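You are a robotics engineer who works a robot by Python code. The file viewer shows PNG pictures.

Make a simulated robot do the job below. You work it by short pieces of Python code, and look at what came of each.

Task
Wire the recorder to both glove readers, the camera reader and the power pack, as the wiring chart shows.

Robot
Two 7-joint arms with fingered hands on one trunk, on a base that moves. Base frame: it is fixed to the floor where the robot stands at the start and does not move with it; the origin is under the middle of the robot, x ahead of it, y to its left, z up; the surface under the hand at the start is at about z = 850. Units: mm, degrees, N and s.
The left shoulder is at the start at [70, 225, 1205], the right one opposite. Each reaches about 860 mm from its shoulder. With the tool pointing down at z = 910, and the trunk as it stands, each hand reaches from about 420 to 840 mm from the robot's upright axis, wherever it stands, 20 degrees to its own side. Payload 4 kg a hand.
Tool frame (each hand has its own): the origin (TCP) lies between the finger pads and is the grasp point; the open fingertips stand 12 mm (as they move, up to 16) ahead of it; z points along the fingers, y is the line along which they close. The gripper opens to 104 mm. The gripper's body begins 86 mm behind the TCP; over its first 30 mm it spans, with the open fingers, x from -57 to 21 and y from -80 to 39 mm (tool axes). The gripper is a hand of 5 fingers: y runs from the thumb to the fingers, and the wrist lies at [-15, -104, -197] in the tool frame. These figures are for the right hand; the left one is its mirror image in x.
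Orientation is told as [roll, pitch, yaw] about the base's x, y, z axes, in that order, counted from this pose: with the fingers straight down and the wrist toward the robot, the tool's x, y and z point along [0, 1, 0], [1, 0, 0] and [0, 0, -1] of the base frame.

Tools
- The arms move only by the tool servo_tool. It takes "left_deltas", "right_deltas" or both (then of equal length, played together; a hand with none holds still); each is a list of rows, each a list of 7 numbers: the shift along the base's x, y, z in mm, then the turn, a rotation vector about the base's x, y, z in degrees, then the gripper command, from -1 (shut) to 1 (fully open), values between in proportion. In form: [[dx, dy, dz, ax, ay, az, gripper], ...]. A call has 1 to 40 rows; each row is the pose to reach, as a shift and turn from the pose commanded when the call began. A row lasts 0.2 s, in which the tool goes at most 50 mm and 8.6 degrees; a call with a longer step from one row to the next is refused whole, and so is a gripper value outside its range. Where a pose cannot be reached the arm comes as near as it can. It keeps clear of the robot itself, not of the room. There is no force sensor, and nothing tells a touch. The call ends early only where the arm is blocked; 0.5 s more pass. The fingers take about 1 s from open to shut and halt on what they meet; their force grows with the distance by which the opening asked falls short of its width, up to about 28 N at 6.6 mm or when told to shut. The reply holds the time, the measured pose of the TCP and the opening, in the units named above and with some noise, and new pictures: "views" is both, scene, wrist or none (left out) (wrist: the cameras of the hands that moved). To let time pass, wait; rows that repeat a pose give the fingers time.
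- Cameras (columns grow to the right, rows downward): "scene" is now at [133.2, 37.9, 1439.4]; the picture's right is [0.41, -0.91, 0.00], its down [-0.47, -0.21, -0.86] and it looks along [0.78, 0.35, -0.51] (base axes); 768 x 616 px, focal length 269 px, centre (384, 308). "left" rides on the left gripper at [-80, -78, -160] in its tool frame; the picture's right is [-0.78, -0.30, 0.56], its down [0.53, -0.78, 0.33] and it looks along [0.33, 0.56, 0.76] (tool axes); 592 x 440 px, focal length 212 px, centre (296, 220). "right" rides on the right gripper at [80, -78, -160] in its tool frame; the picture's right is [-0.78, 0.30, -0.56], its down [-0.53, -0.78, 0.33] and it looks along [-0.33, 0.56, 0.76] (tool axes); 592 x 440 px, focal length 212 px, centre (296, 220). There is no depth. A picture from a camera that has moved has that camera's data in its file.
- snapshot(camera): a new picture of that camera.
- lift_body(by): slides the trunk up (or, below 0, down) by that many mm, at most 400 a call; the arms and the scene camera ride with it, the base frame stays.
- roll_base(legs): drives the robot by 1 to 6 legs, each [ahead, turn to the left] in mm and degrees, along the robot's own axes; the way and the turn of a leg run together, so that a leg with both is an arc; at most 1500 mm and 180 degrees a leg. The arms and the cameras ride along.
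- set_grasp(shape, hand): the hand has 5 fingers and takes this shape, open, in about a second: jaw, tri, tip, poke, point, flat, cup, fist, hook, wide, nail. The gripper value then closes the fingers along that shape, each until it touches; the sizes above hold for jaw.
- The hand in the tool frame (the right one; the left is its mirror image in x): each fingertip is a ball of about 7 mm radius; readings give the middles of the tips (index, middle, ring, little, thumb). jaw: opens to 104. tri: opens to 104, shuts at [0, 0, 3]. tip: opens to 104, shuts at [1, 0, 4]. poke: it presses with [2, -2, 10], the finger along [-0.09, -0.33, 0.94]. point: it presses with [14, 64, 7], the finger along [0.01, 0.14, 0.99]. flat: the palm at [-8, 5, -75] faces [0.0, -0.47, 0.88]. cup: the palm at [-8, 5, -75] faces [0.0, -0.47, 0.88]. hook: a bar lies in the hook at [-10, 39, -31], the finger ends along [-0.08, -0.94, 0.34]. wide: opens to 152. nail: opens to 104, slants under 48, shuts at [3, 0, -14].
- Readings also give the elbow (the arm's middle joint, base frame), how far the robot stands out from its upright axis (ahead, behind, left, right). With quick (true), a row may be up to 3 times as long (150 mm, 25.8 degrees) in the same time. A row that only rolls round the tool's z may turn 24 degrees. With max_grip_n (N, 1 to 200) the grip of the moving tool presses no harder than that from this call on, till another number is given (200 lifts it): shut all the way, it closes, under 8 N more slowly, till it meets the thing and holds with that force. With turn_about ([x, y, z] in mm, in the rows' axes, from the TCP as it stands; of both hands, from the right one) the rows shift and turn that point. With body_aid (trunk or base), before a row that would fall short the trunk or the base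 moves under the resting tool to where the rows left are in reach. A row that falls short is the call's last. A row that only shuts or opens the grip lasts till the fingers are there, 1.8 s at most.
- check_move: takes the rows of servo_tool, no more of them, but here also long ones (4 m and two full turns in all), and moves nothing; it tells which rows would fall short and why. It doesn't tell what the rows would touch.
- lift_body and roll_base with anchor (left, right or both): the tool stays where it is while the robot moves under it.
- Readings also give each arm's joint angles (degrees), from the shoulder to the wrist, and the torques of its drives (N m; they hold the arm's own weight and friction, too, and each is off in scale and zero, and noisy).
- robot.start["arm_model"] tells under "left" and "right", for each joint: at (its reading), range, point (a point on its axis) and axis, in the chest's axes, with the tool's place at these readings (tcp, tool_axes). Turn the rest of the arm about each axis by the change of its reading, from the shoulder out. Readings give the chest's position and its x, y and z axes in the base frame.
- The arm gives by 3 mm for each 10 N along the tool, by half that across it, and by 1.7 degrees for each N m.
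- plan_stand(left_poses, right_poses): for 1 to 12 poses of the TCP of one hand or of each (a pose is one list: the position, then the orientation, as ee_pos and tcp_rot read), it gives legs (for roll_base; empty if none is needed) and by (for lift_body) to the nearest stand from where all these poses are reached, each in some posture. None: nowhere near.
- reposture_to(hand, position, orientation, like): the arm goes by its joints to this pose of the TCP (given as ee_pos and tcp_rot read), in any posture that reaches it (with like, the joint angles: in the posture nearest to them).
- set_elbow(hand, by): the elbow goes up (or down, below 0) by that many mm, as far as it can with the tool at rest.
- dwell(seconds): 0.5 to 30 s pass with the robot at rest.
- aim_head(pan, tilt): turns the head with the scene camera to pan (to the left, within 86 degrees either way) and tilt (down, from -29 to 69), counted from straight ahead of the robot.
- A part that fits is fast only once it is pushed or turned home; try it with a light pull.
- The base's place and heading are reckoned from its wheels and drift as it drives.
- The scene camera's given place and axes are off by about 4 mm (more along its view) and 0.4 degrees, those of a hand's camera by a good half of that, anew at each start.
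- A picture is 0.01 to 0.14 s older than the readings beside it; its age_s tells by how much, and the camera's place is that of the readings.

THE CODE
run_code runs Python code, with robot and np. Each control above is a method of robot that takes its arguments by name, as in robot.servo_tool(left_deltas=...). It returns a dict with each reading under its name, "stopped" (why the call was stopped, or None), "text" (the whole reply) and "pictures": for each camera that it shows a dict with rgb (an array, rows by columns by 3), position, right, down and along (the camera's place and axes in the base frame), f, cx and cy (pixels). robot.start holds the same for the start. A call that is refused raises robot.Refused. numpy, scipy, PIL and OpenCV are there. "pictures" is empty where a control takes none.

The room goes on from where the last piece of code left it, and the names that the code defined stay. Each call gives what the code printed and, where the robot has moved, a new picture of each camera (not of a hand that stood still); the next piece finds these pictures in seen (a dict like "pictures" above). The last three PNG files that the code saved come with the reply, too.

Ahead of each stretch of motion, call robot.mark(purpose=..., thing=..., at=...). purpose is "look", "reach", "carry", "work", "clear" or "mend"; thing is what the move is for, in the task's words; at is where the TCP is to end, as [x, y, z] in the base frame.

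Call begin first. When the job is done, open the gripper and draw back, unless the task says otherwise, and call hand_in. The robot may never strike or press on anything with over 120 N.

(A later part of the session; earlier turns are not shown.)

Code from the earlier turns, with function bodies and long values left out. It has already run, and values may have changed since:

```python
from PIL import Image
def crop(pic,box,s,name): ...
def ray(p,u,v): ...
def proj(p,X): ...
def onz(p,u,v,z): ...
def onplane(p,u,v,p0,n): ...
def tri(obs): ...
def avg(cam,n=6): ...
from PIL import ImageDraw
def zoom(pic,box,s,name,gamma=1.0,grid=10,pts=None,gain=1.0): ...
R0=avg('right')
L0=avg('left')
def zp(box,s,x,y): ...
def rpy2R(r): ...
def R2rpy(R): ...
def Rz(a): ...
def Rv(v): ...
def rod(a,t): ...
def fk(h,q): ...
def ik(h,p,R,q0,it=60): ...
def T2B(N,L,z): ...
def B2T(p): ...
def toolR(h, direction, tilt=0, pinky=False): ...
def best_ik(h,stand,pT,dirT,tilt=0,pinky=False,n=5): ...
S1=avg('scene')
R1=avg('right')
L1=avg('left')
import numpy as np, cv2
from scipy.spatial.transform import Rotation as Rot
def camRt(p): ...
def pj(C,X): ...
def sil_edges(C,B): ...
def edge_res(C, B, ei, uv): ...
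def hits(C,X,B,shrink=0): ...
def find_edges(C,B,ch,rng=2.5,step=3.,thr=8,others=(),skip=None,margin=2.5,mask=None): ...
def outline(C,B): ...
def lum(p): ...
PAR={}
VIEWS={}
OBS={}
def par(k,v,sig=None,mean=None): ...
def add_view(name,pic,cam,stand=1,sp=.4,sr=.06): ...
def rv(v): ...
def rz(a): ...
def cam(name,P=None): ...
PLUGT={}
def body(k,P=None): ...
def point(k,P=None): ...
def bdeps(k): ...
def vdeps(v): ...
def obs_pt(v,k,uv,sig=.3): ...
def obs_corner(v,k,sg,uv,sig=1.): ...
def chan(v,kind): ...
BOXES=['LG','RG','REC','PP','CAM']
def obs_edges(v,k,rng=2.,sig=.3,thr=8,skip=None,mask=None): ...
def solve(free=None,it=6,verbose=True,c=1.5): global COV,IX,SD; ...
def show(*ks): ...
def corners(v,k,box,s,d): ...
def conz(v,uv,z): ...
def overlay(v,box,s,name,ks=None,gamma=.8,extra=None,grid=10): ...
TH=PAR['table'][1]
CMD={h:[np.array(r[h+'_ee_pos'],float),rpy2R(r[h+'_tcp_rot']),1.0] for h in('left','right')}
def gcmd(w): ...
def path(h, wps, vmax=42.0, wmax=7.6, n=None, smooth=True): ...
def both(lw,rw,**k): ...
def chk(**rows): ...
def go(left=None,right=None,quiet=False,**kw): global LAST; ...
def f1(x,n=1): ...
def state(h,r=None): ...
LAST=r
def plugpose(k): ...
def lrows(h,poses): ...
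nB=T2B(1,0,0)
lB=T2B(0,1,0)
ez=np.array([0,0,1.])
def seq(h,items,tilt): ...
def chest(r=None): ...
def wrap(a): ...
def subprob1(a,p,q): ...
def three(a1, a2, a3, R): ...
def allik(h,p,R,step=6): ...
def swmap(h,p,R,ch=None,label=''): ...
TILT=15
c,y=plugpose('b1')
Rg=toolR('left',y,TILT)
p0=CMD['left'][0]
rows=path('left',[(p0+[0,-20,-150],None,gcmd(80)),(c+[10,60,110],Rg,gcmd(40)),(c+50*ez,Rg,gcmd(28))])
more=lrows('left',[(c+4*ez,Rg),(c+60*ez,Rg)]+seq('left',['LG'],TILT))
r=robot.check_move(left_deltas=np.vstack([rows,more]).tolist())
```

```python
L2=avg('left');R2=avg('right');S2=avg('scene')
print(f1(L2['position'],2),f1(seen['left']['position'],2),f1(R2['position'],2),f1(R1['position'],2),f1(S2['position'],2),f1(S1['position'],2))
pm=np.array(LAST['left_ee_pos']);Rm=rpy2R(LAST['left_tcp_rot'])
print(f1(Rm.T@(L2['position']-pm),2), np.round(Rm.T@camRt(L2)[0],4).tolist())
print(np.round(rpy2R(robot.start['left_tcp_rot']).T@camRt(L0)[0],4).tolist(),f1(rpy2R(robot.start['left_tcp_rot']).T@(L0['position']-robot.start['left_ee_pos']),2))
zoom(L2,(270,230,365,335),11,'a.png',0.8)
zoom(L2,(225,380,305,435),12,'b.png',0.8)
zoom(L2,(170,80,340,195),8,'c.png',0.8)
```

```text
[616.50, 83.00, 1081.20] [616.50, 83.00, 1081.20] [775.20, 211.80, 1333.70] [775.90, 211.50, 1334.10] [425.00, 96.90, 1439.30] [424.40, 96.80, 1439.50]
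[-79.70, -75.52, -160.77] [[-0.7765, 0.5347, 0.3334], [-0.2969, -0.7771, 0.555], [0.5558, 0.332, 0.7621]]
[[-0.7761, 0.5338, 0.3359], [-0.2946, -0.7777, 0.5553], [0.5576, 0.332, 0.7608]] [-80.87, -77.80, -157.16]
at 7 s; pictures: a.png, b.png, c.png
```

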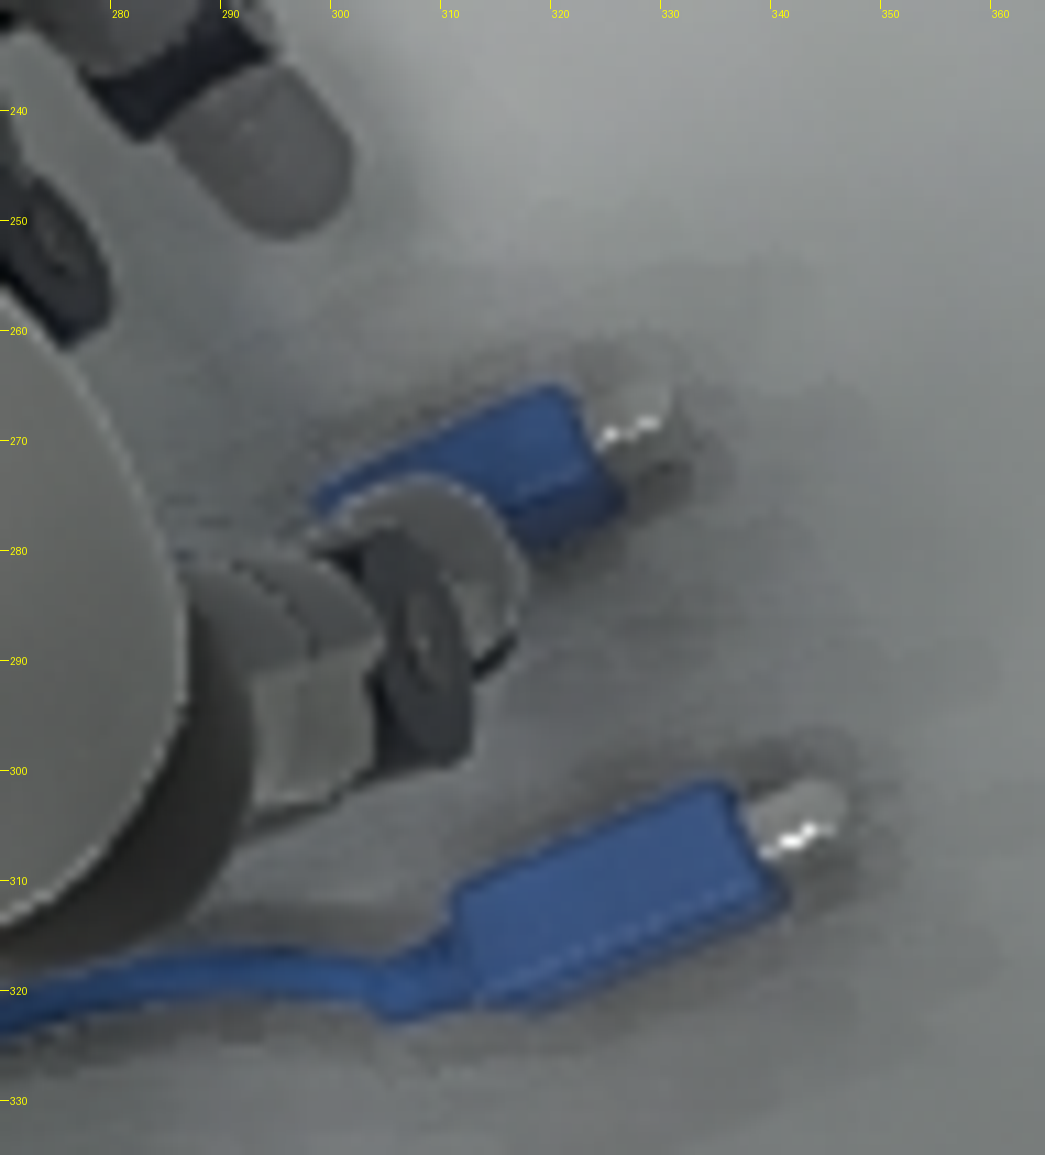

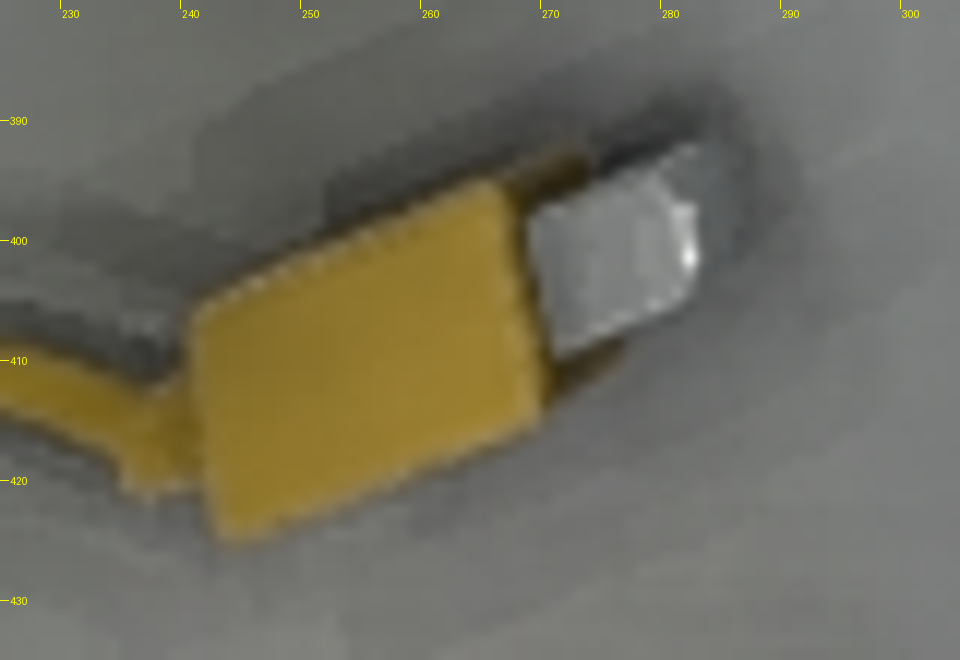

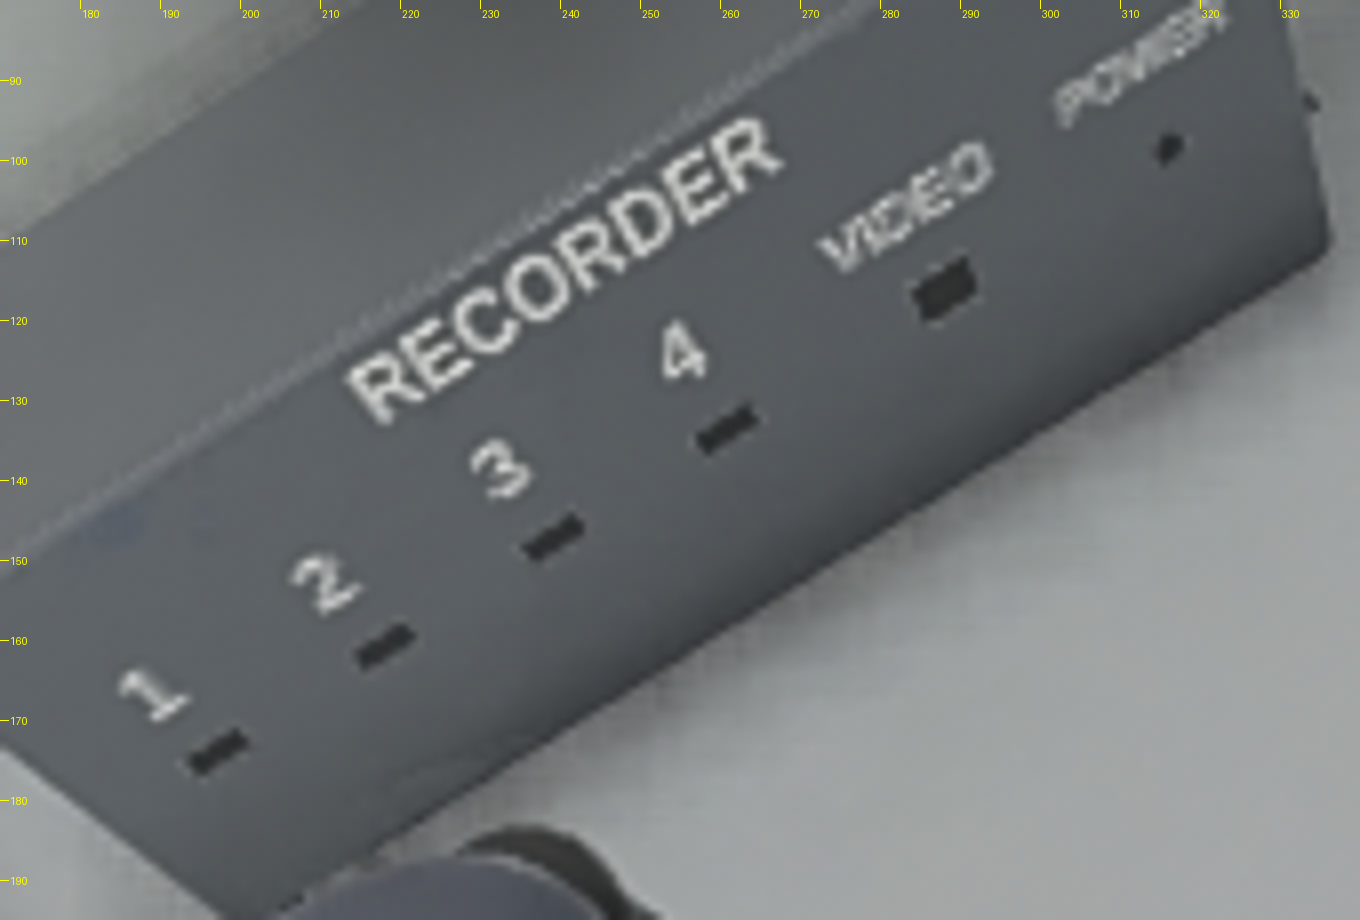

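```python
add_view('L2',L2,'left');add_view('S2',S2,'scene');add_view('R2',R2,'right')
# hand mask for the left camera (own hand)
def polymask(shape,polys):
    m=np.zeros(shape,np.uint8)
    for p in polys: cv2.fillPoly(m,[np.array(p,np.int32)],1)
    return m>0
HM_L=[(0,268),(100,262),(170,210),(225,178),(255,182),(285,210),(305,240),(303,254),(290,270),(312,271),(320,280),(317,300),(290,315),(270,322),(225,308),(178,375),(165,440),(0,440)]
VIEWS['L2']['mask']=polymask((440,592),[HM_L])
VIEWS['S2']['mask']=polymask((616,768),[[(0,520),(250,485),(400,438),(475,440),(520,510),(500,535),(430,520),(380,520),(240,560),(200,616),(0,616)]])
for k,xy in {'p1':(218,752),'p2':(385,646),'p3':(553,537),'p4':(727,429),'vid':(944,289),'pow':(1169,148)}.items(): obs_pt('L2',k,zp((170,80),8,*xy),.2)
PAR['d_yellow'][:]=[27,14,15,1]
for k in['y1','y2']: PAR['p_'+k][0]+=2.5
for k in [k for k in OBS if k[1]=='e' and k[2][0]=='y']: del OBS[k]
for it in range(3):
    for v in['L2','S2','R2']:
        for k in BOXES: obs_edges(v,k,2.5 if it==0 else 1.5)
    solve(it=3)
for it in range(3):
    for v in VIEWS:
        for k in ['b1','b2','y1','y2']:
            obs_edges(v,k,2.5 if it<2 else 1.5,thr=5)
    solve(it=3)
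show('table','m_','v_L2','b_','o_','p_','d_')
overlay('L2',(270,230,365,335),11,'a.png');overlay('L2',(225,380,305,435),12,'b.png');overlay('S1',(355,490,480,585),9,'c.png')
```

```text
n 1860 median 0.13 >3: 19 step 0.109
n 1856 median 0.12 >3: 10 step 0.008
n 1859 median 0.12 >3: 10 step 0.001
n 2129 median 0.14 >3: 10 step 0.022
n 2127 median 0.14 >3: 10 step 0.021
n 2101 median 0.13 >3: 10 step 0.014
table 851.07 11.59 +- 1.72 0.18
m_scene -0.32 -0.01 -0.12 0.41 2.86 6.28 +- 0.09 0.09 0.07 1.32 1.54 1.42
m_left 0.23 0.09 -0.16 -0.84 -0.68 -0.87 +- 0.09 0.06 0.07 1.19 1.29 1.53
m_right -0.01 -0.05 0.06 -0.96 -0.34 -1.74 +- 0.08 0.08 0.08 1.24 1.36 1.46
b_LG 929.05 402.46 98.49 83.77 78.60 0.07 +- 2.00 3.26 0.48 0.54 0.62 0.23
b_RG 928.79 252.54 98.52 83.90 78.72 -0.02 +- 1.76 3.14 0.40 0.52 0.43 0.20
b_REC 928.68 -32.02 278.66 93.77 119.08 0.03 +- 1.60 3.08 0.64 0.55 0.50 0.17
b_PP 928.18 -305.75 98.42 84.49 108.00 -0.10 +- 1.86 3.23 0.48 0.61 0.64 0.23
b_CAM 928.25 -455.91 98.27 83.76 78.63 -0.04 +- 2.10 3.35 0.51 0.59 0.49 0.23
o_p1 110.04 40.80 +- 0.35 0.54
o_p2 70.04 40.78 +- 0.31 0.54
o_p3 30.01 41.07 +- 0.28 0.53
o_p4 -10.17 40.72 +- 0.27 0.53
o_vid -59.99 41.02 +- 0.29 0.53
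o_pow -110.17 40.80 +- 0.34 0.54
o_LG -1.48 41.28 +- 0.89 1.19
o_RG -0.11 40.74 +- 0.86 1.02
o_PP -0.86 41.09 +- 0.53 0.92
o_CAM -0.24 41.54 +- 0.52 0.87
d_blue 26.53 9.94 16.10 1.09 +- 0.35 0.35 0.72 0.45
d_red 26.85 10.71 15.82 1.11 +- 1.20 0.60 0.95 0.49
d_yellow 27.18 13.82 15.47 1.27 +- 0.38 0.24 0.70 0.45
d_white 32.03 10.30 9.90 1.01 +- 1.33 0.52 1.29 0.49
p_b1 689.63 129.34 -84.53 +- 1.43 1.24 0.86
p_b2 650.89 125.45 -84.10 +- 1.41 1.21 0.69
p_y1 589.81 208.32 -82.58 +- 1.39 1.22 0.48
p_y2 549.47 203.04 -83.09 +- 1.39 1.22 0.84
p_r1 630.02 544.18 101.96 +- 1.56 1.66 1.75
p_r2 591.15 535.51 102.43 +- 1.53 1.64 1.56
p_w1 538.21 658.65 80.34 +- 1.60 1.80 1.31
p_w2 500.10 665.38 79.15 +- 1.61 1.78 1.39
v_L2 -0.01 0.03 0.01 0.07 -0.01 -0.14 +- 0.05 0.05 0.05 0.38 0.38 0.36
at 7 s; pictures: a.png, b.png, c.png
```

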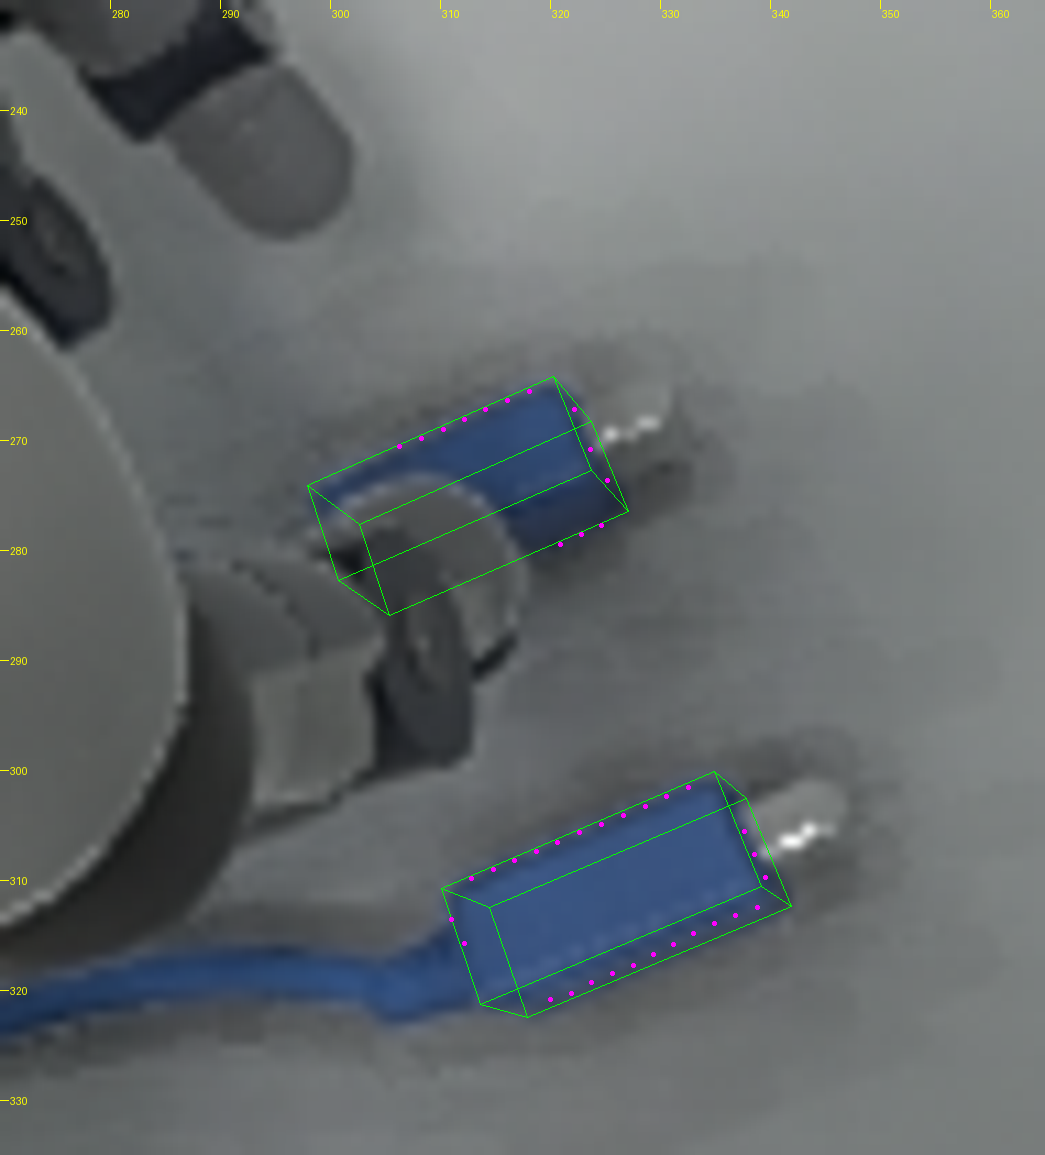

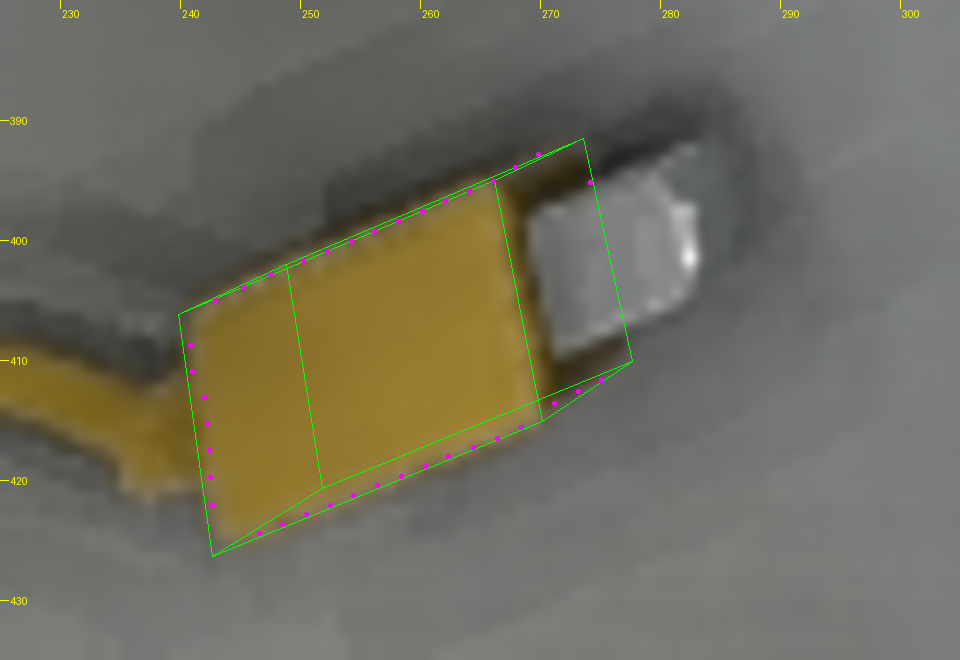

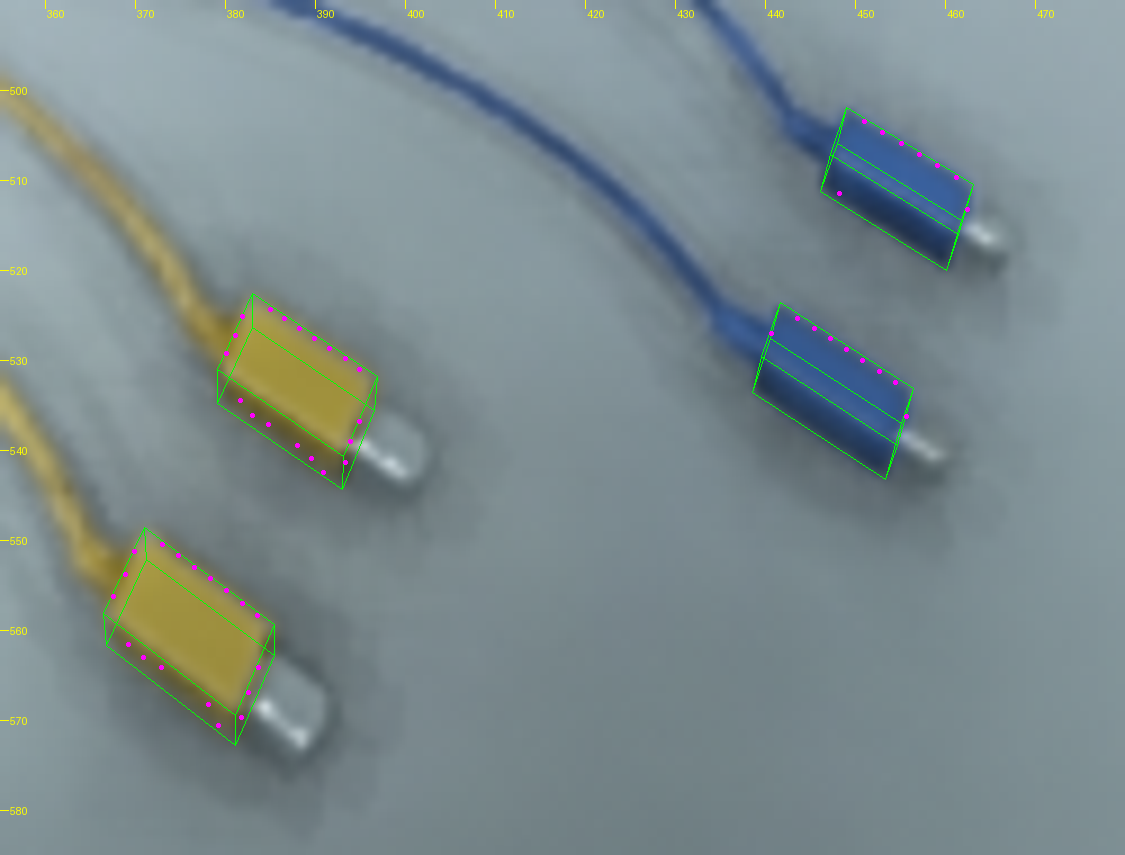

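```python
def rectify(v,o,ex,ey,w,h,s):
    C=cam(v);xs=(np.arange(int(w*s))+.5)/s-w/2;ys=(np.arange(int(h*s))+.5)/s-h/2
    X=o+xs[None,:,None]*np.array(ex)+ys[:,None,None]*np.array(ey);p,z=pj(C,X)
    return cv2.remap(VIEWS[v]['pic']['f32'],(p[...,0]-.5).astype(np.float32),(p[...,1]-.5).astype(np.float32),cv2.INTER_CUBIC)
def save(a,name,gamma=.8,s=None,grid=None):
    im=Image.fromarray((255*(np.clip(a,0,255)/255)**gamma).astype(np.uint8))
    if grid:
        d=ImageDraw.Draw(im,'RGBA');W,H=im.size
        for k in range(-40,41):
            x=W/2+k*grid*s;y=H/2+k*grid*s
            if 0<=x<W: d.line([(x,0),(x,H)],fill=(255,255,0,110 if k==0 else 45));d.text((x+2,2),str(k*grid),fill=(255,255,0,255))
            if 0<=y<H: d.line([(0,y),(W,y)],fill=(255,255,0,110 if k==0 else 45));d.text((2,y+2),str(k*grid),fill=(255,255,0,255))
    if name: im.save(name)
    return im
def stack(ims,name,hor=True):
    W=sum(i.width for i in ims) if hor else max(i.width for i in ims);H=max(i.height for i in ims) if hor else sum(i.height for i in ims)
    o=Image.new('RGB',(W,H));x=0
    for i in ims: o.paste(i,(x,0) if hor else (0,x));x+=i.width if hor else i.height
    o.save(name)
stack([save(rectify('L2',point(k),-lB,-ez,24,20,15),None,.7,15,2) for k in['p2','p4','vid','pow']],'a.png')
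MNT={'left':np.array([-80,-78,-160.]),'right':np.array([80,-78,-160.])}
Rm=rpy2R(LAST['left_tcp_rot']);pm=L2['position']-Rm@MNT['left']
save(rectify('L2',pm+Rm@[-5,0,-40],Rm[:,1],Rm[:,2],160,140,7),'b.png',.7,7,10)
zoom(R2,(0,200,300,440),4,'c.png',.7,grid=20)
```

```text
at 7 s; pictures: a.png, b.png, c.png
```

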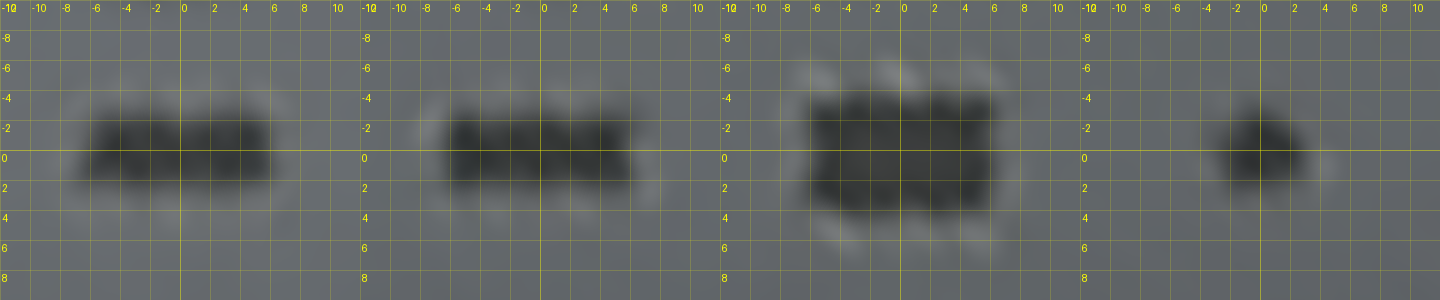

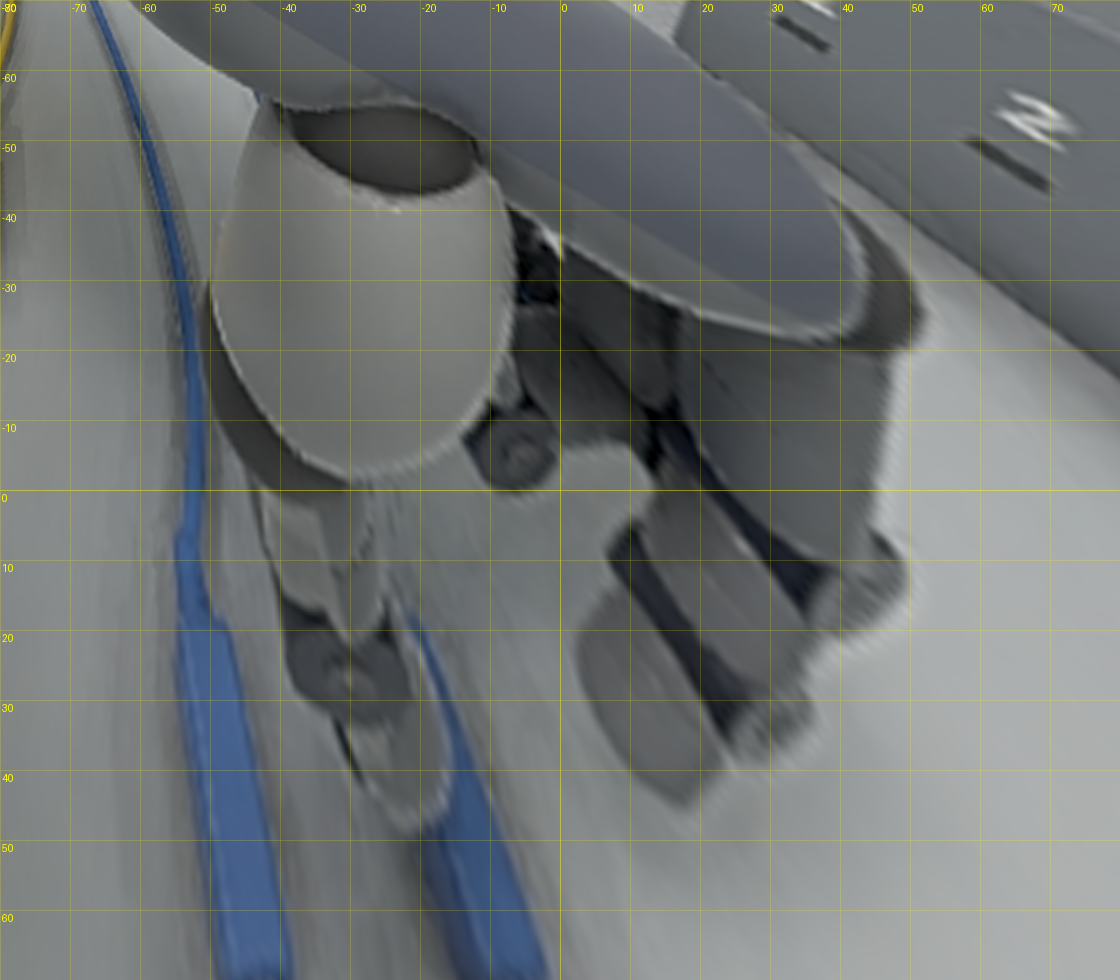

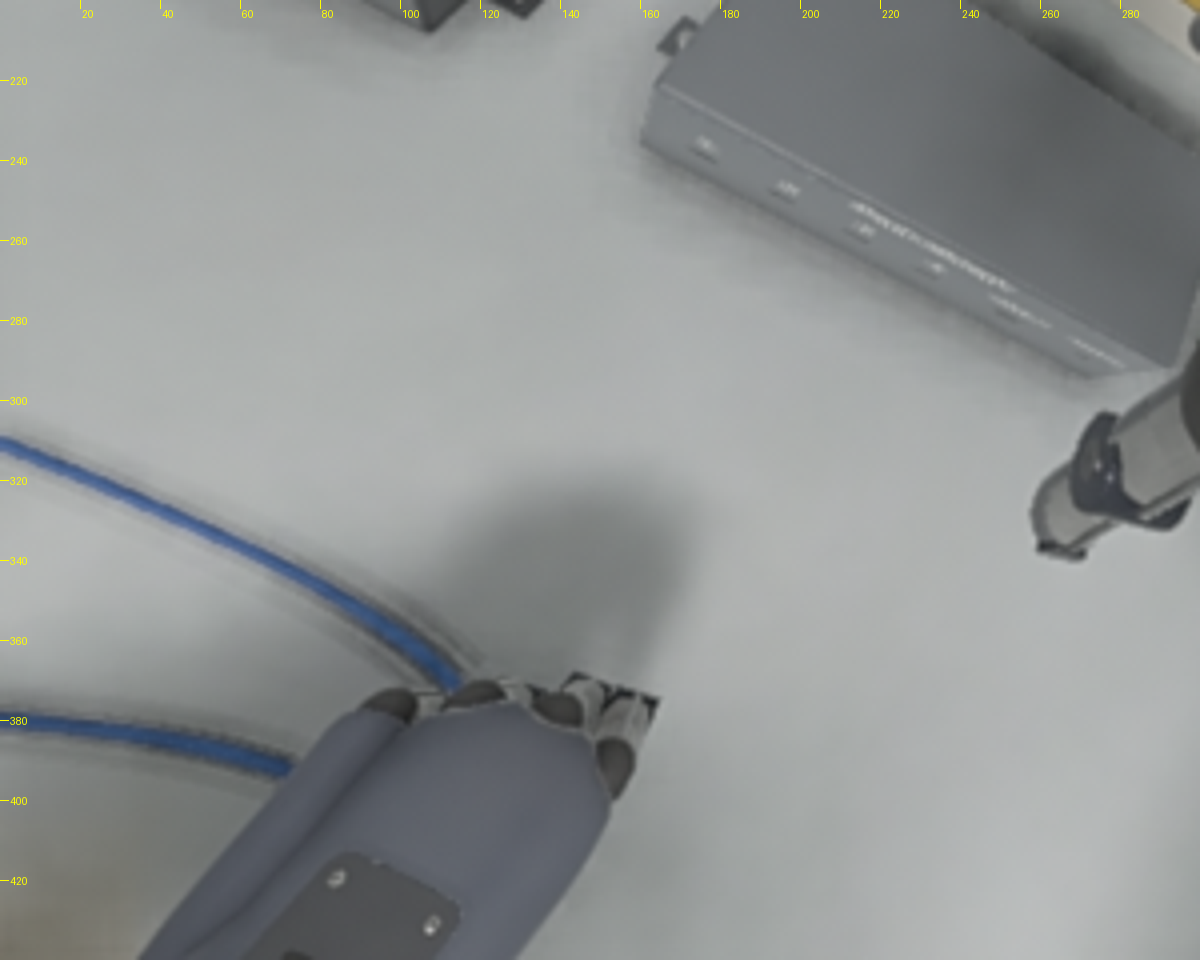

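```python
Rc,tc=cam('L2')[:2]
ims=[save(rectify('R2',pm+Rm@[0,20,z],-Rm[:,0],-Rm[:,1],120,80,5.5),None,.6,5.5,10) for z in(-30,-68)]
stack(ims,'a.png')
def insR(h,tilt,roll,direction=None):
    direction=TH if direction is None else direction
    d=np.array([np.cos(np.radians(direction)),np.sin(np.radians(direction)),0])
    return Rv(d*roll*(-1 if h=='left' else 1))@toolR(h,direction,tilt)
print(np.round(Rz(-TH)@insR('left',0,90),2),np.round(Rz(-TH)@insR('right',0,90),2))
for tilt in[15,30,40]:
  for h,ks in[('left',['LG','RG','p2','p4','vid']),('right',['p2','p4','vid','CAM'])]:
    print(h,tilt)
    for k in ks: swmap(h,point(k)-14*nB,insR(h,tilt,82),label=k)
```

```text
[[-1. -0. -0.]
 [ 0. -0. -1.]
 [ 0. -1.  0.]] [[ 1.  0.  0.]
 [-0.  0.  1.]
 [ 0. -1.  0.]]
left 15
LG | q6+ [[-60, -60], [-18, 144]] best 22@48 q[56, 42, -27, 24, -90, 92, -107] | q6- [[-60, 114]] best 22@48 q[56, 42, -27, 24, 90, -92, 73]
RG | q6+ [[-12, 132]] best 58@96 q[66, 55, -86, 66, -48, 57, -88] | q6- [[-12, 120]] best 49@78 q[51, 52, -58, 66, 114, -66, 98]
p2 | q6+ [[-24, 132]] best 63@84 q[64, 40, -82, 81, -75, 43, -52] | q6- [[-30, 120]] best 47@96 q[74, 40, -97, 81, 117, -35, 123]
p4 | q6+ [[-24, 138]] best 54@84 q[67, 31, -87, 80, -82, 38, -41] | q6- [[-24, 120], [138, 138]] best 39@102 q[80, 29, -107, 80, 117, -27, 133]
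vid | q6+ [[-18, 138]] best 47@84 q[68, 24, -89, 77, -86, 36, -34] | q6- [[-18, 120], [138, 138]] best 34@36 q[41, 12, -41, 77, 62, -66, 138]
right 15
p2 | q6+ [[-18, 138]] best 48@84 q[68, 25, -89, 78, -87, 36, -33] | q6- [[-18, 120], [138, 138]] best 34@36 q[41, 12, -41, 78, 61, -66, 138]
p4 | q6+ [[-24, 132]] best 58@84 q[65, 35, -85, 82, -81, 39, -44] | q6- [[-24, 120]] best 41@102 q[79, 34, -106, 82, 119, -28, 129]
vid | q6+ [[-24, 132]] best 62@78 q[58, 40, -74, 82, -81, 46, -50] | q6- [[-30, 120]] best 47@96 q[73, 41, -97, 82, 116, -35, 125]
CAM | q6+ [[-60, -60], [-18, 144]] best 26@66 q[57, 47, -45, 28, -72, 88, -106] | q6- [[-60, 114]] best 26@66 q[57, 47, -45, 28, 108, -88, 74]
left 30
LG | q6+ [[-24, 138]] best 52@90 q[53, 61, -65, 54, -50, 62, -91] | q6- [[-60, 114]] best 47@78 q[45, 58, -47, 54, 117, -66, 92]
RG | q6+ [[-30, 126]] best 63@78 q[41, 57, -51, 81, -76, 50, -62] | q6- [[-60, 120]] best 54@78 q[41, 57, -51, 81, 104, -50, 118]
p2 | q6+ [[-24, 132]] best 51@66 q[46, 39, -60, 93, -111, 46, -22] | q6- [[-24, 96], [126, 132]] best 35@18 q[24, 12, -15, 93, 47, -76, 136]
p4 | q6+ [[-18, 126]] best 49@90 q[70, 32, -96, 90, -115, 29, 4] | q6- [[-18, 60], [102, 132]] best 27@18 q[27, 7, -25, 90, 40, -71, 145]
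vid | q6+ [[-12, 126], [138, 138]] best 44@90 q[72, 25, -98, 87, -120, 29, 13] | q6- [[-18, 48], [90, 138]] best 25@114 q[88, 19, -122, 87, 54, -15, -142]
right 30
p2 | q6+ [[-12, 126]] best 43@90 q[72, 25, -98, 88, -121, 30, 14] | q6- [[-18, 48], [90, 138]] best 25@114 q[88, 20, -122, 88, 52, -15, -140]
p4 | q6+ [[-18, 132]] best 52@90 q[69, 37, -94, 92, -112, 28, 0] | q6- [[-24, 66], [108, 132]] best 30@18 q[25, 9, -21, 92, 42, -73, 142]
vid | q6+ [[-24, 126]] best 50@66 q[45, 39, -59, 94, -112, 46, -21] | q6- [[-24, 90], [132, 132]] best 35@18 q[23, 12, -14, 94, 46, -76, 137]
CAM | q6+ [[-24, 138]] best 54@96 q[57, 64, -74, 56, -44, 59, -93] | q6- [[-60, 114]] best 47@78 q[42, 60, -45, 56, 117, -66, 93]
left 40
LG | q6+ [[-30, 132]] best 65@90 q[44, 66, -58, 67, -55, 49, -79] | q6- [[-60, 114]] best 57@72 q[30, 59, -30, 67, 107, -58, 106]
RG | q6+ [[-30, 126]] best 54@54 q[21, 45, -18, 90, -103, 58, -47] | q6- [[-60, 120]] best 44@102 q[68, 65, -95, 90, 115, -24, 128]
p2 | q6+ [[-18, 120]] best 36@78 q[55, 42, -77, 98, -128, 37, 8] | q6- [[-24, 48], [84, 132]] best 31@108 q[84, 39, -116, 98, 40, -20, -137]
p4 | q6+ [[-6, 120]] best 26@78 q[60, 31, -84, 95, -138, 39, 23] | q6- [[-18, 30], [66, 132]] best 36@102 q[80, 29, -111, 95, 36, -28, -131]
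vid | q6+ [[6, 120]] best 23@78 q[63, 24, -87, 91, -141, 41, 29] | q6- [[-12, 24], [60, 138]] best 39@96 q[76, 22, -105, 91, 37, -33, -133]
right 40
p2 | q6+ [[6, 120]] best 22@78 q[63, 24, -87, 92, -142, 41, 30] | q6- [[-12, 24], [60, 138]] best 40@96 q[76, 23, -106, 92, 36, -33, -132]
p4 | q6+ [[-6, 120]] best 28@72 q[53, 35, -74, 97, -136, 42, 14] | q6- [[-18, 36], [72, 132]] best 37@102 q[80, 34, -110, 97, 37, -26, -135]
vid | q6+ [[-18, 120]] best 35@78 q[55, 42, -76, 99, -129, 37, 10] | q6- [[-24, 48], [84, 132]] best 31@108 q[84, 40, -116, 99, 38, -20, -135]
CAM | q6+ [[-30, 132]] best 66@90 q[42, 67, -55, 68, -56, 48, -79] | q6- [[-60, 114]] best 57@72 q[27, 60, -27, 68, 106, -58, 107]
at 7 s; pictures: a.png
```

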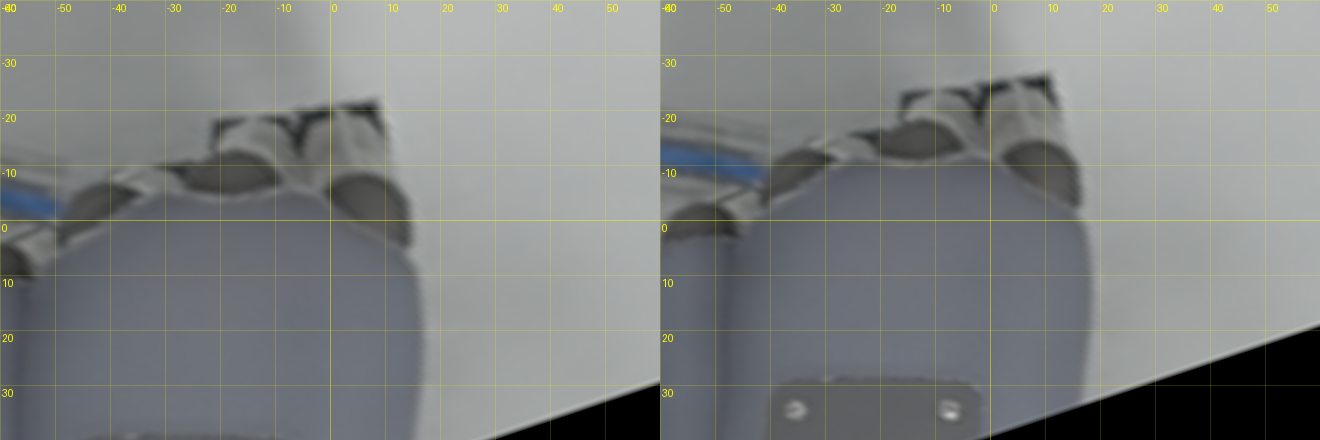

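```python
MR={'left':np.array([[-0.7765,0.5347,0.3334],[-0.2969,-0.7771,0.555],[0.5558,0.332,0.7621]])}
# exact nominal mount: camera looks from MNT toward a point ahead of the TCP; average over the readings so far
def mountR(h,lst):
    M=np.mean([rpy2R(rr).T@camRt(p)[0] for rr,p in lst],0);u,s,vt=np.linalg.svd(M);return u@vt
Mr=mountR('right',[(robot.start['right_tcp_rot'],R0),([0,0,11.9],R1),(LAST['right_tcp_rot'],R2)])
Ml=mountR('left',[(robot.start['left_tcp_rot'],L0),([-0.1,0,12],L1),(LAST['left_tcp_rot'],L2)])
F=np.diag([-1,1,1.]);u,s,vt=np.linalg.svd((Ml+F@Mr@F)/2);MR['left']=u@vt;MR['right']=F@MR['left']@F
print(np.round(Ml,4).tolist(),np.round(F@Mr@F,4).tolist())
def toolof(v,P=None):
    # tool pose that belongs to a hand camera's view (with that view's fitted noise)
    P=P or PAR;V=VIEWS[v];R,t=V['Rt'];h=V['cam'];e=P['v_'+v];s=P['s_%s'%V['stand']];Q=rz(s[2])
    Rt=Q@rv(e[:3])@R@MR[h].T;return Q@(t+e[3:])+[s[0],s[1],0]-Rt@MNT[h],Rt
def circles(v,box,s,name,balls,gamma=.7,ks=[]):
    im=overlay(v,box,s,None,ks,gamma);d=ImageDraw.Draw(im);C=cam(v)
    for X in balls:
        a=X-C[1];a/=np.linalg.norm(a);e1=np.cross(a,[.3,.2,1]);e1/=np.linalg.norm(e1);e2=np.cross(a,e1)
        for t in np.linspace(0,2*np.pi,36):
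            p=pj(C,X+7*(np.cos(t)*e1+np.sin(t)*e2))[0];x,y=(p[0]-box[0])*s,(p[1]-box[1])*s;d.ellipse([x-1,y-1,x+1,y+1],fill=(255,0,0))
    if name: im.save(name)
    return im
p,R=toolof('L2');print(p,R2rpy(R),CMD['left'][0])
tips=np.array(LAST['left_fingertips'])
a=circles('L2',(265,215,335,305),9,None,[p+R@t for t in tips[[0,4]]])
p,R=toolof('L1');b=circles('L1',(270,185,345,355),5,None,[p+R@t for t in np.array(robot.start['left_fingertips'])[[0,4]]])
p,R=toolof('R1');c_=circles('R1',(245,185,325,355),5,None,[p+R@t for t in np.array(robot.start['right_fingertips'])[[0,4]]])
stack([a,b,c_],'a.png')
```

```text
[[-0.7761, 0.5344, 0.3347], [-0.2956, -0.7772, 0.5554], [0.557, 0.3321, 0.7612]] [[-0.7754, 0.5355, 0.3345], [-0.2969, -0.7768, 0.5553], [0.5572, 0.3313, 0.7614]]
[690.8 126.8 906. ] [-14.8  -0.    5.5] [690.9 127.7 906.9]
at 7 s; pictures: a.png
```

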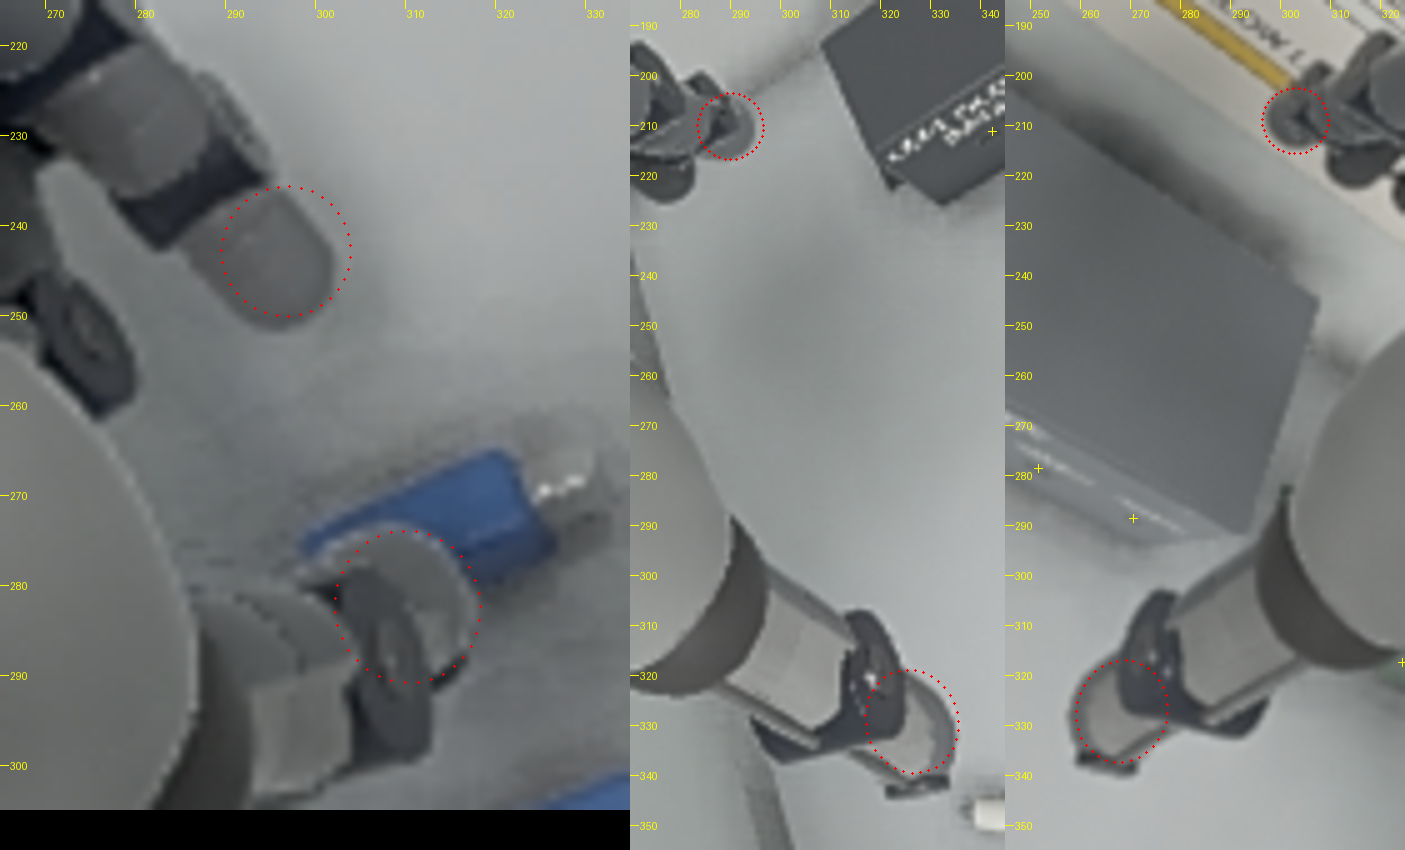

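```python
def obs_ball(v,t,uv,sig=.8):
    t=np.array(t,float);uv=np.array(uv,float)
    def f(P):
        p,R=toolof(v,P);return (pj(cam(v,P),p+R@t)[0]-uv)/sig
    OBS[(v,'ball',tuple(t))]=(vdeps(v),f,uv)
obs_ball('L2',tips[0],(295.3,244.3));obs_ball('L2',tips[4],(309.2,282.0))
tl=robot.start['left_fingertips'];tr=robot.start['right_fingertips']
obs_ball('L1',tl[0],(288.7,210.3));obs_ball('L1',tl[4],(326,329.5));obs_ball('R1',tr[0],(302.8,209));obs_ball('R1',tr[4],(267.5,327.3))
solve(it=3);show('table','m_','p_b','d_b')
PINCH=np.array([0,-.35,3.6])
def graspR(h,yaw,tilt,phi):
    return insR(h,tilt,-phi,yaw)
c,y=plugpose('b1');Rg=graspR('left',y,30,7)
print(np.round(Rg,2))
pg=np.r_[c[:2],PAR['table'][0]+9.5]-Rg@PINCH
print(pg,[pg+Rg@t for t in ([0,12,4.1],[0,-12.7,3.1])])
robot.mark(purpose='reach',thing='blue lead',at=pg.tolist())
r=robot.set_elbow(hand='left',by=140);LAST=r;state('left');print(r['left_elbow'],B2T(r['left_elbow']))
rows=path('left',[(pg+25*ez,Rg,gcmd(22)),(pg+1.5*ez,Rg,gcmd(21))],vmax=14,wmax=6)
r=chk(left=rows);print(len(rows))
```

```text
n 2113 median 0.13 >3: 10 step 0.049
table 850.49 11.58 +- 1.13 0.18
m_scene -0.33 0.00 -0.13 0.92 3.28 6.26 +- 0.09 0.08 0.07 0.96 1.25 0.78
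m_left 0.24 0.09 -0.16 -0.03 -0.81 -0.56 +- 0.09 0.06 0.07 0.41 0.54 0.80
m_right -0.03 -0.05 0.05 -0.51 -0.14 -1.09 +- 0.08 0.07 0.08 0.51 0.52 0.77
d_blue 26.55 9.94 16.15 1.10 +- 0.35 0.35 0.72 0.45
p_b1 689.84 128.60 -84.55 +- 0.52 0.50 0.86
p_b2 651.08 124.71 -84.10 +- 0.51 0.47 0.69
[[-0.   1.   0.1]
 [ 0.9  0.1 -0.5]
 [-0.5  0.1 -0.9]]
[689.6 130.4 863.1] [array([702.1, 129.5, 861.1]), array([677.6, 127.7, 858.9])]
left t 9.0 pos [688.4, 126.6, 905.7] T [699.8, -13.8, 905.7] rot [-14.8, 0.1, 5.5] dev(T) [-2.7, -0.6, -1.2] [0.2, 0.1, -0.0] gap 26.0
   q [59.0, 34.9, -85.1, 133.2, 25.5, -83.5, 93.6] tq [13.97, 1.62, 5.79, 2.15, -0.6, 0.22, 0.05] tips [0.3, 21.7, 3.6] [0.4, -22.7, 2.7] chest z 1205.5
[525.4, 487.9, 1062.1] [ 612.4  372.8 1062.1]
every row is in reach
left fingertips at the last pose, as now bent (base frame): [[710.0, 130.0, 864.0], [678.0, 161.0, 901.0], [673.0, 179.0, 900.0], [671.0, 191.0, 900.0], [668.0, 127.0, 860.0]]
7
at 9 s; pictures: scene
```

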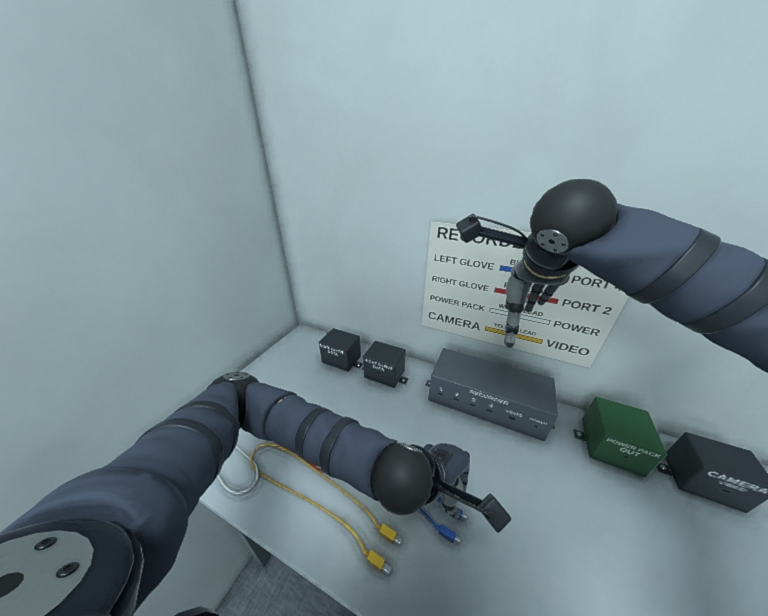

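```python
L3=avg('left');add_view('L3',L3,'left');VIEWS['L3']['mask']=VIEWS['L2']['mask']
S3=avg('scene',3)
print(f1(S3['position'],1),f1(S3['along'],4),f1(S2['along'],4),f1(S1['along'],4))
for it in range(2):
    for k in BOXES+['b1','b2','y1','y2']: obs_edges('L3',k,1.5,thr=5 if k in PLUGT else 8)
    solve(it=2)
show('v_L3','v_L2')
p,R=toolof('L3');print(p,R2rpy(R),CMD['left'][0])
ch,A=chest();x,Rx,_,_=fk('left',LAST['left_joint angles']);print('fk',ch+A@x,R2rpy(A@Rx),ch)
tips3=np.array(LAST['left_fingertips'])
a=circles('L3',(265,215,345,325),8,None,[p+R@t for t in tips3[[0,4]]],ks=['b1','b2'])
p,R=toolof('L2');b=circles('L2',(265,215,345,325),8,None,[p+R@t for t in tips[[0,4]]],ks=['b1','b2'])
stack([a,b],'a.png')
```

```text
[425.0, 96.7, 1440.5] [0.6905, 0.5084, -0.5145] [0.6905, 0.5083, -0.5146] [0.6908, 0.5084, -0.5142]
n 2382 median 0.13 >3: 11 step 0.043
n 2386 median 0.13 >3: 11 step 0.012
v_L2 0.00 0.03 0.00 0.11 0.09 0.04 +- 0.04 0.04 0.04 0.28 0.28 0.29
v_L3 -0.00 0.02 0.02 0.02 -0.03 -0.31 +- 0.04 0.04 0.04 0.28 0.28 0.29
[690.8 127.1 905.9] [-14.8  -0.1   5.5] [690.9 127.7 906.9]
fk [690.1 127.9 905.5] [-14.7   0.1   5.5] [ 303.7   33.3 1205.5]
at 9 s; pictures: a.png
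```

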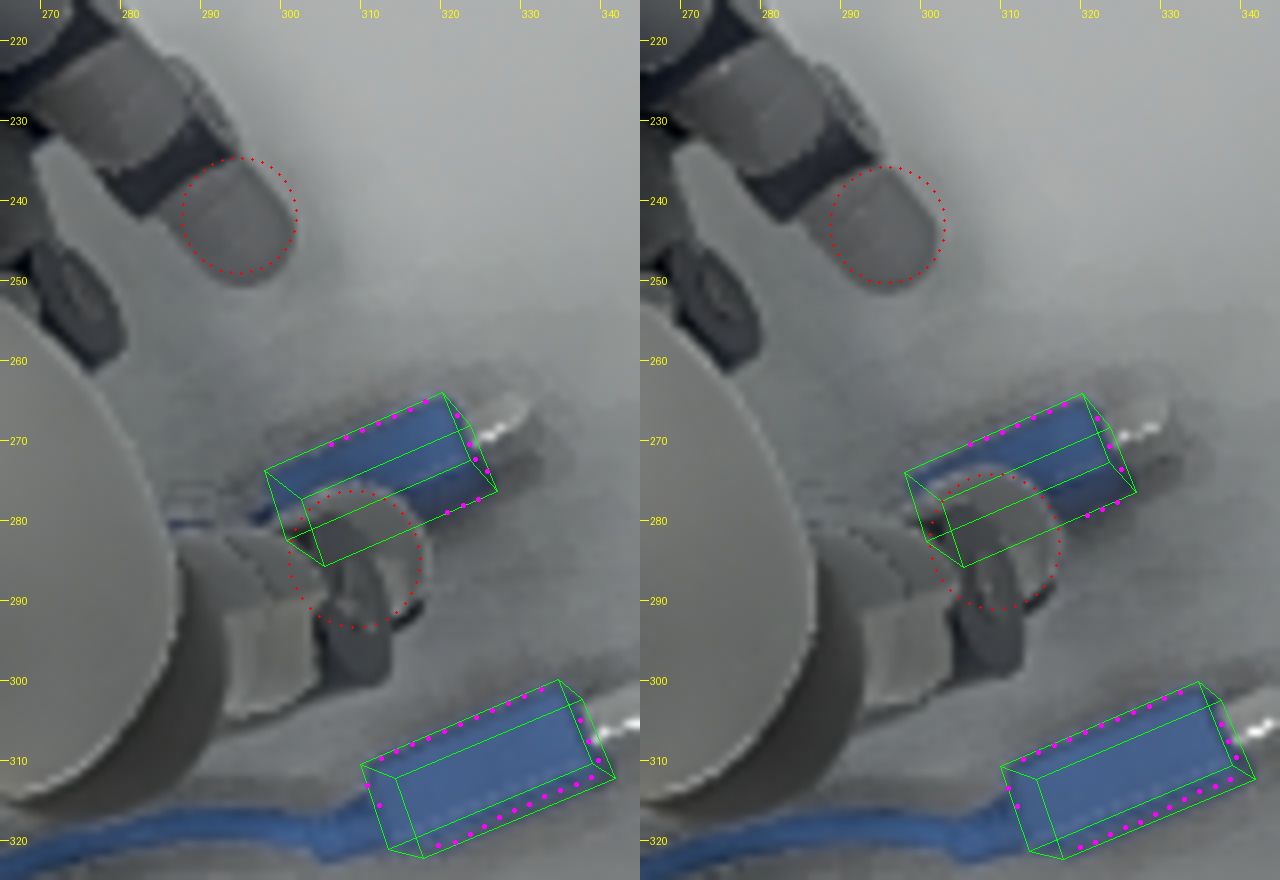

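```python
def anchor(h,v):
    p,R=toolof(v);print('anchor shift',f1(B2T(p-CMD[h][0]),2),f1(B2T(Rot.from_matrix(R@CMD[h][1].T).as_rotvec(degrees=True)),2));CMD[h][0]=p;CMD[h][1]=R
anchor('left','L3')
c,y=plugpose('b1');Rg=graspR('left',y,30,7)
pg=np.r_[c[:2],PAR['table'][0]+9.8]-Rg@PINCH
rows=path('left',[(pg+22*ez,Rg,gcmd(22)),(pg,Rg,gcmd(21))],vmax=14,wmax=6)
go(left=rows);print(B2T(LAST['left_elbow']))
L4=avg('left');add_view('L4',L4,'left');VIEWS['L4']['mask']=VIEWS['L2']['mask']
p,R=toolof('L4');print(p,CMD['left'][0])
t4=np.array(LAST['left_fingertips'])
circles('L4',(265,215,345,325),8,'a.png',[p+R@t for t in t4[[0,4]]],ks=['b1','b2'])
```

```text
anchor shift [-0.28, -0.57, -1.04] [0.17, -0.13, 0.03]
left t 10.6 pos [689.4, 130.8, 866.7] T [701.6, -9.9, 866.7] rot [-30.1, -6.8, 5.4] dev(T) [-0.1, 0.4, 3.0] [-0.1, 0.2, 0.0] gap 20.2
   q [45.2, 45.9, -86.0, 131.0, 4.0, -56.9, 100.5] tq [11.66, 2.16, 5.04, 3.27, -0.71, 0.36, 0.13] tips [-0.1, 18.3, 4.4] [0.2, -17.8, 3.0] chest z 1205.9
[ 546.7  421.2 1034.6]
[689.8 130.2 864.4] [689.6 130.5 863.7]
at 11 s; pictures: scene, left, a.png
```

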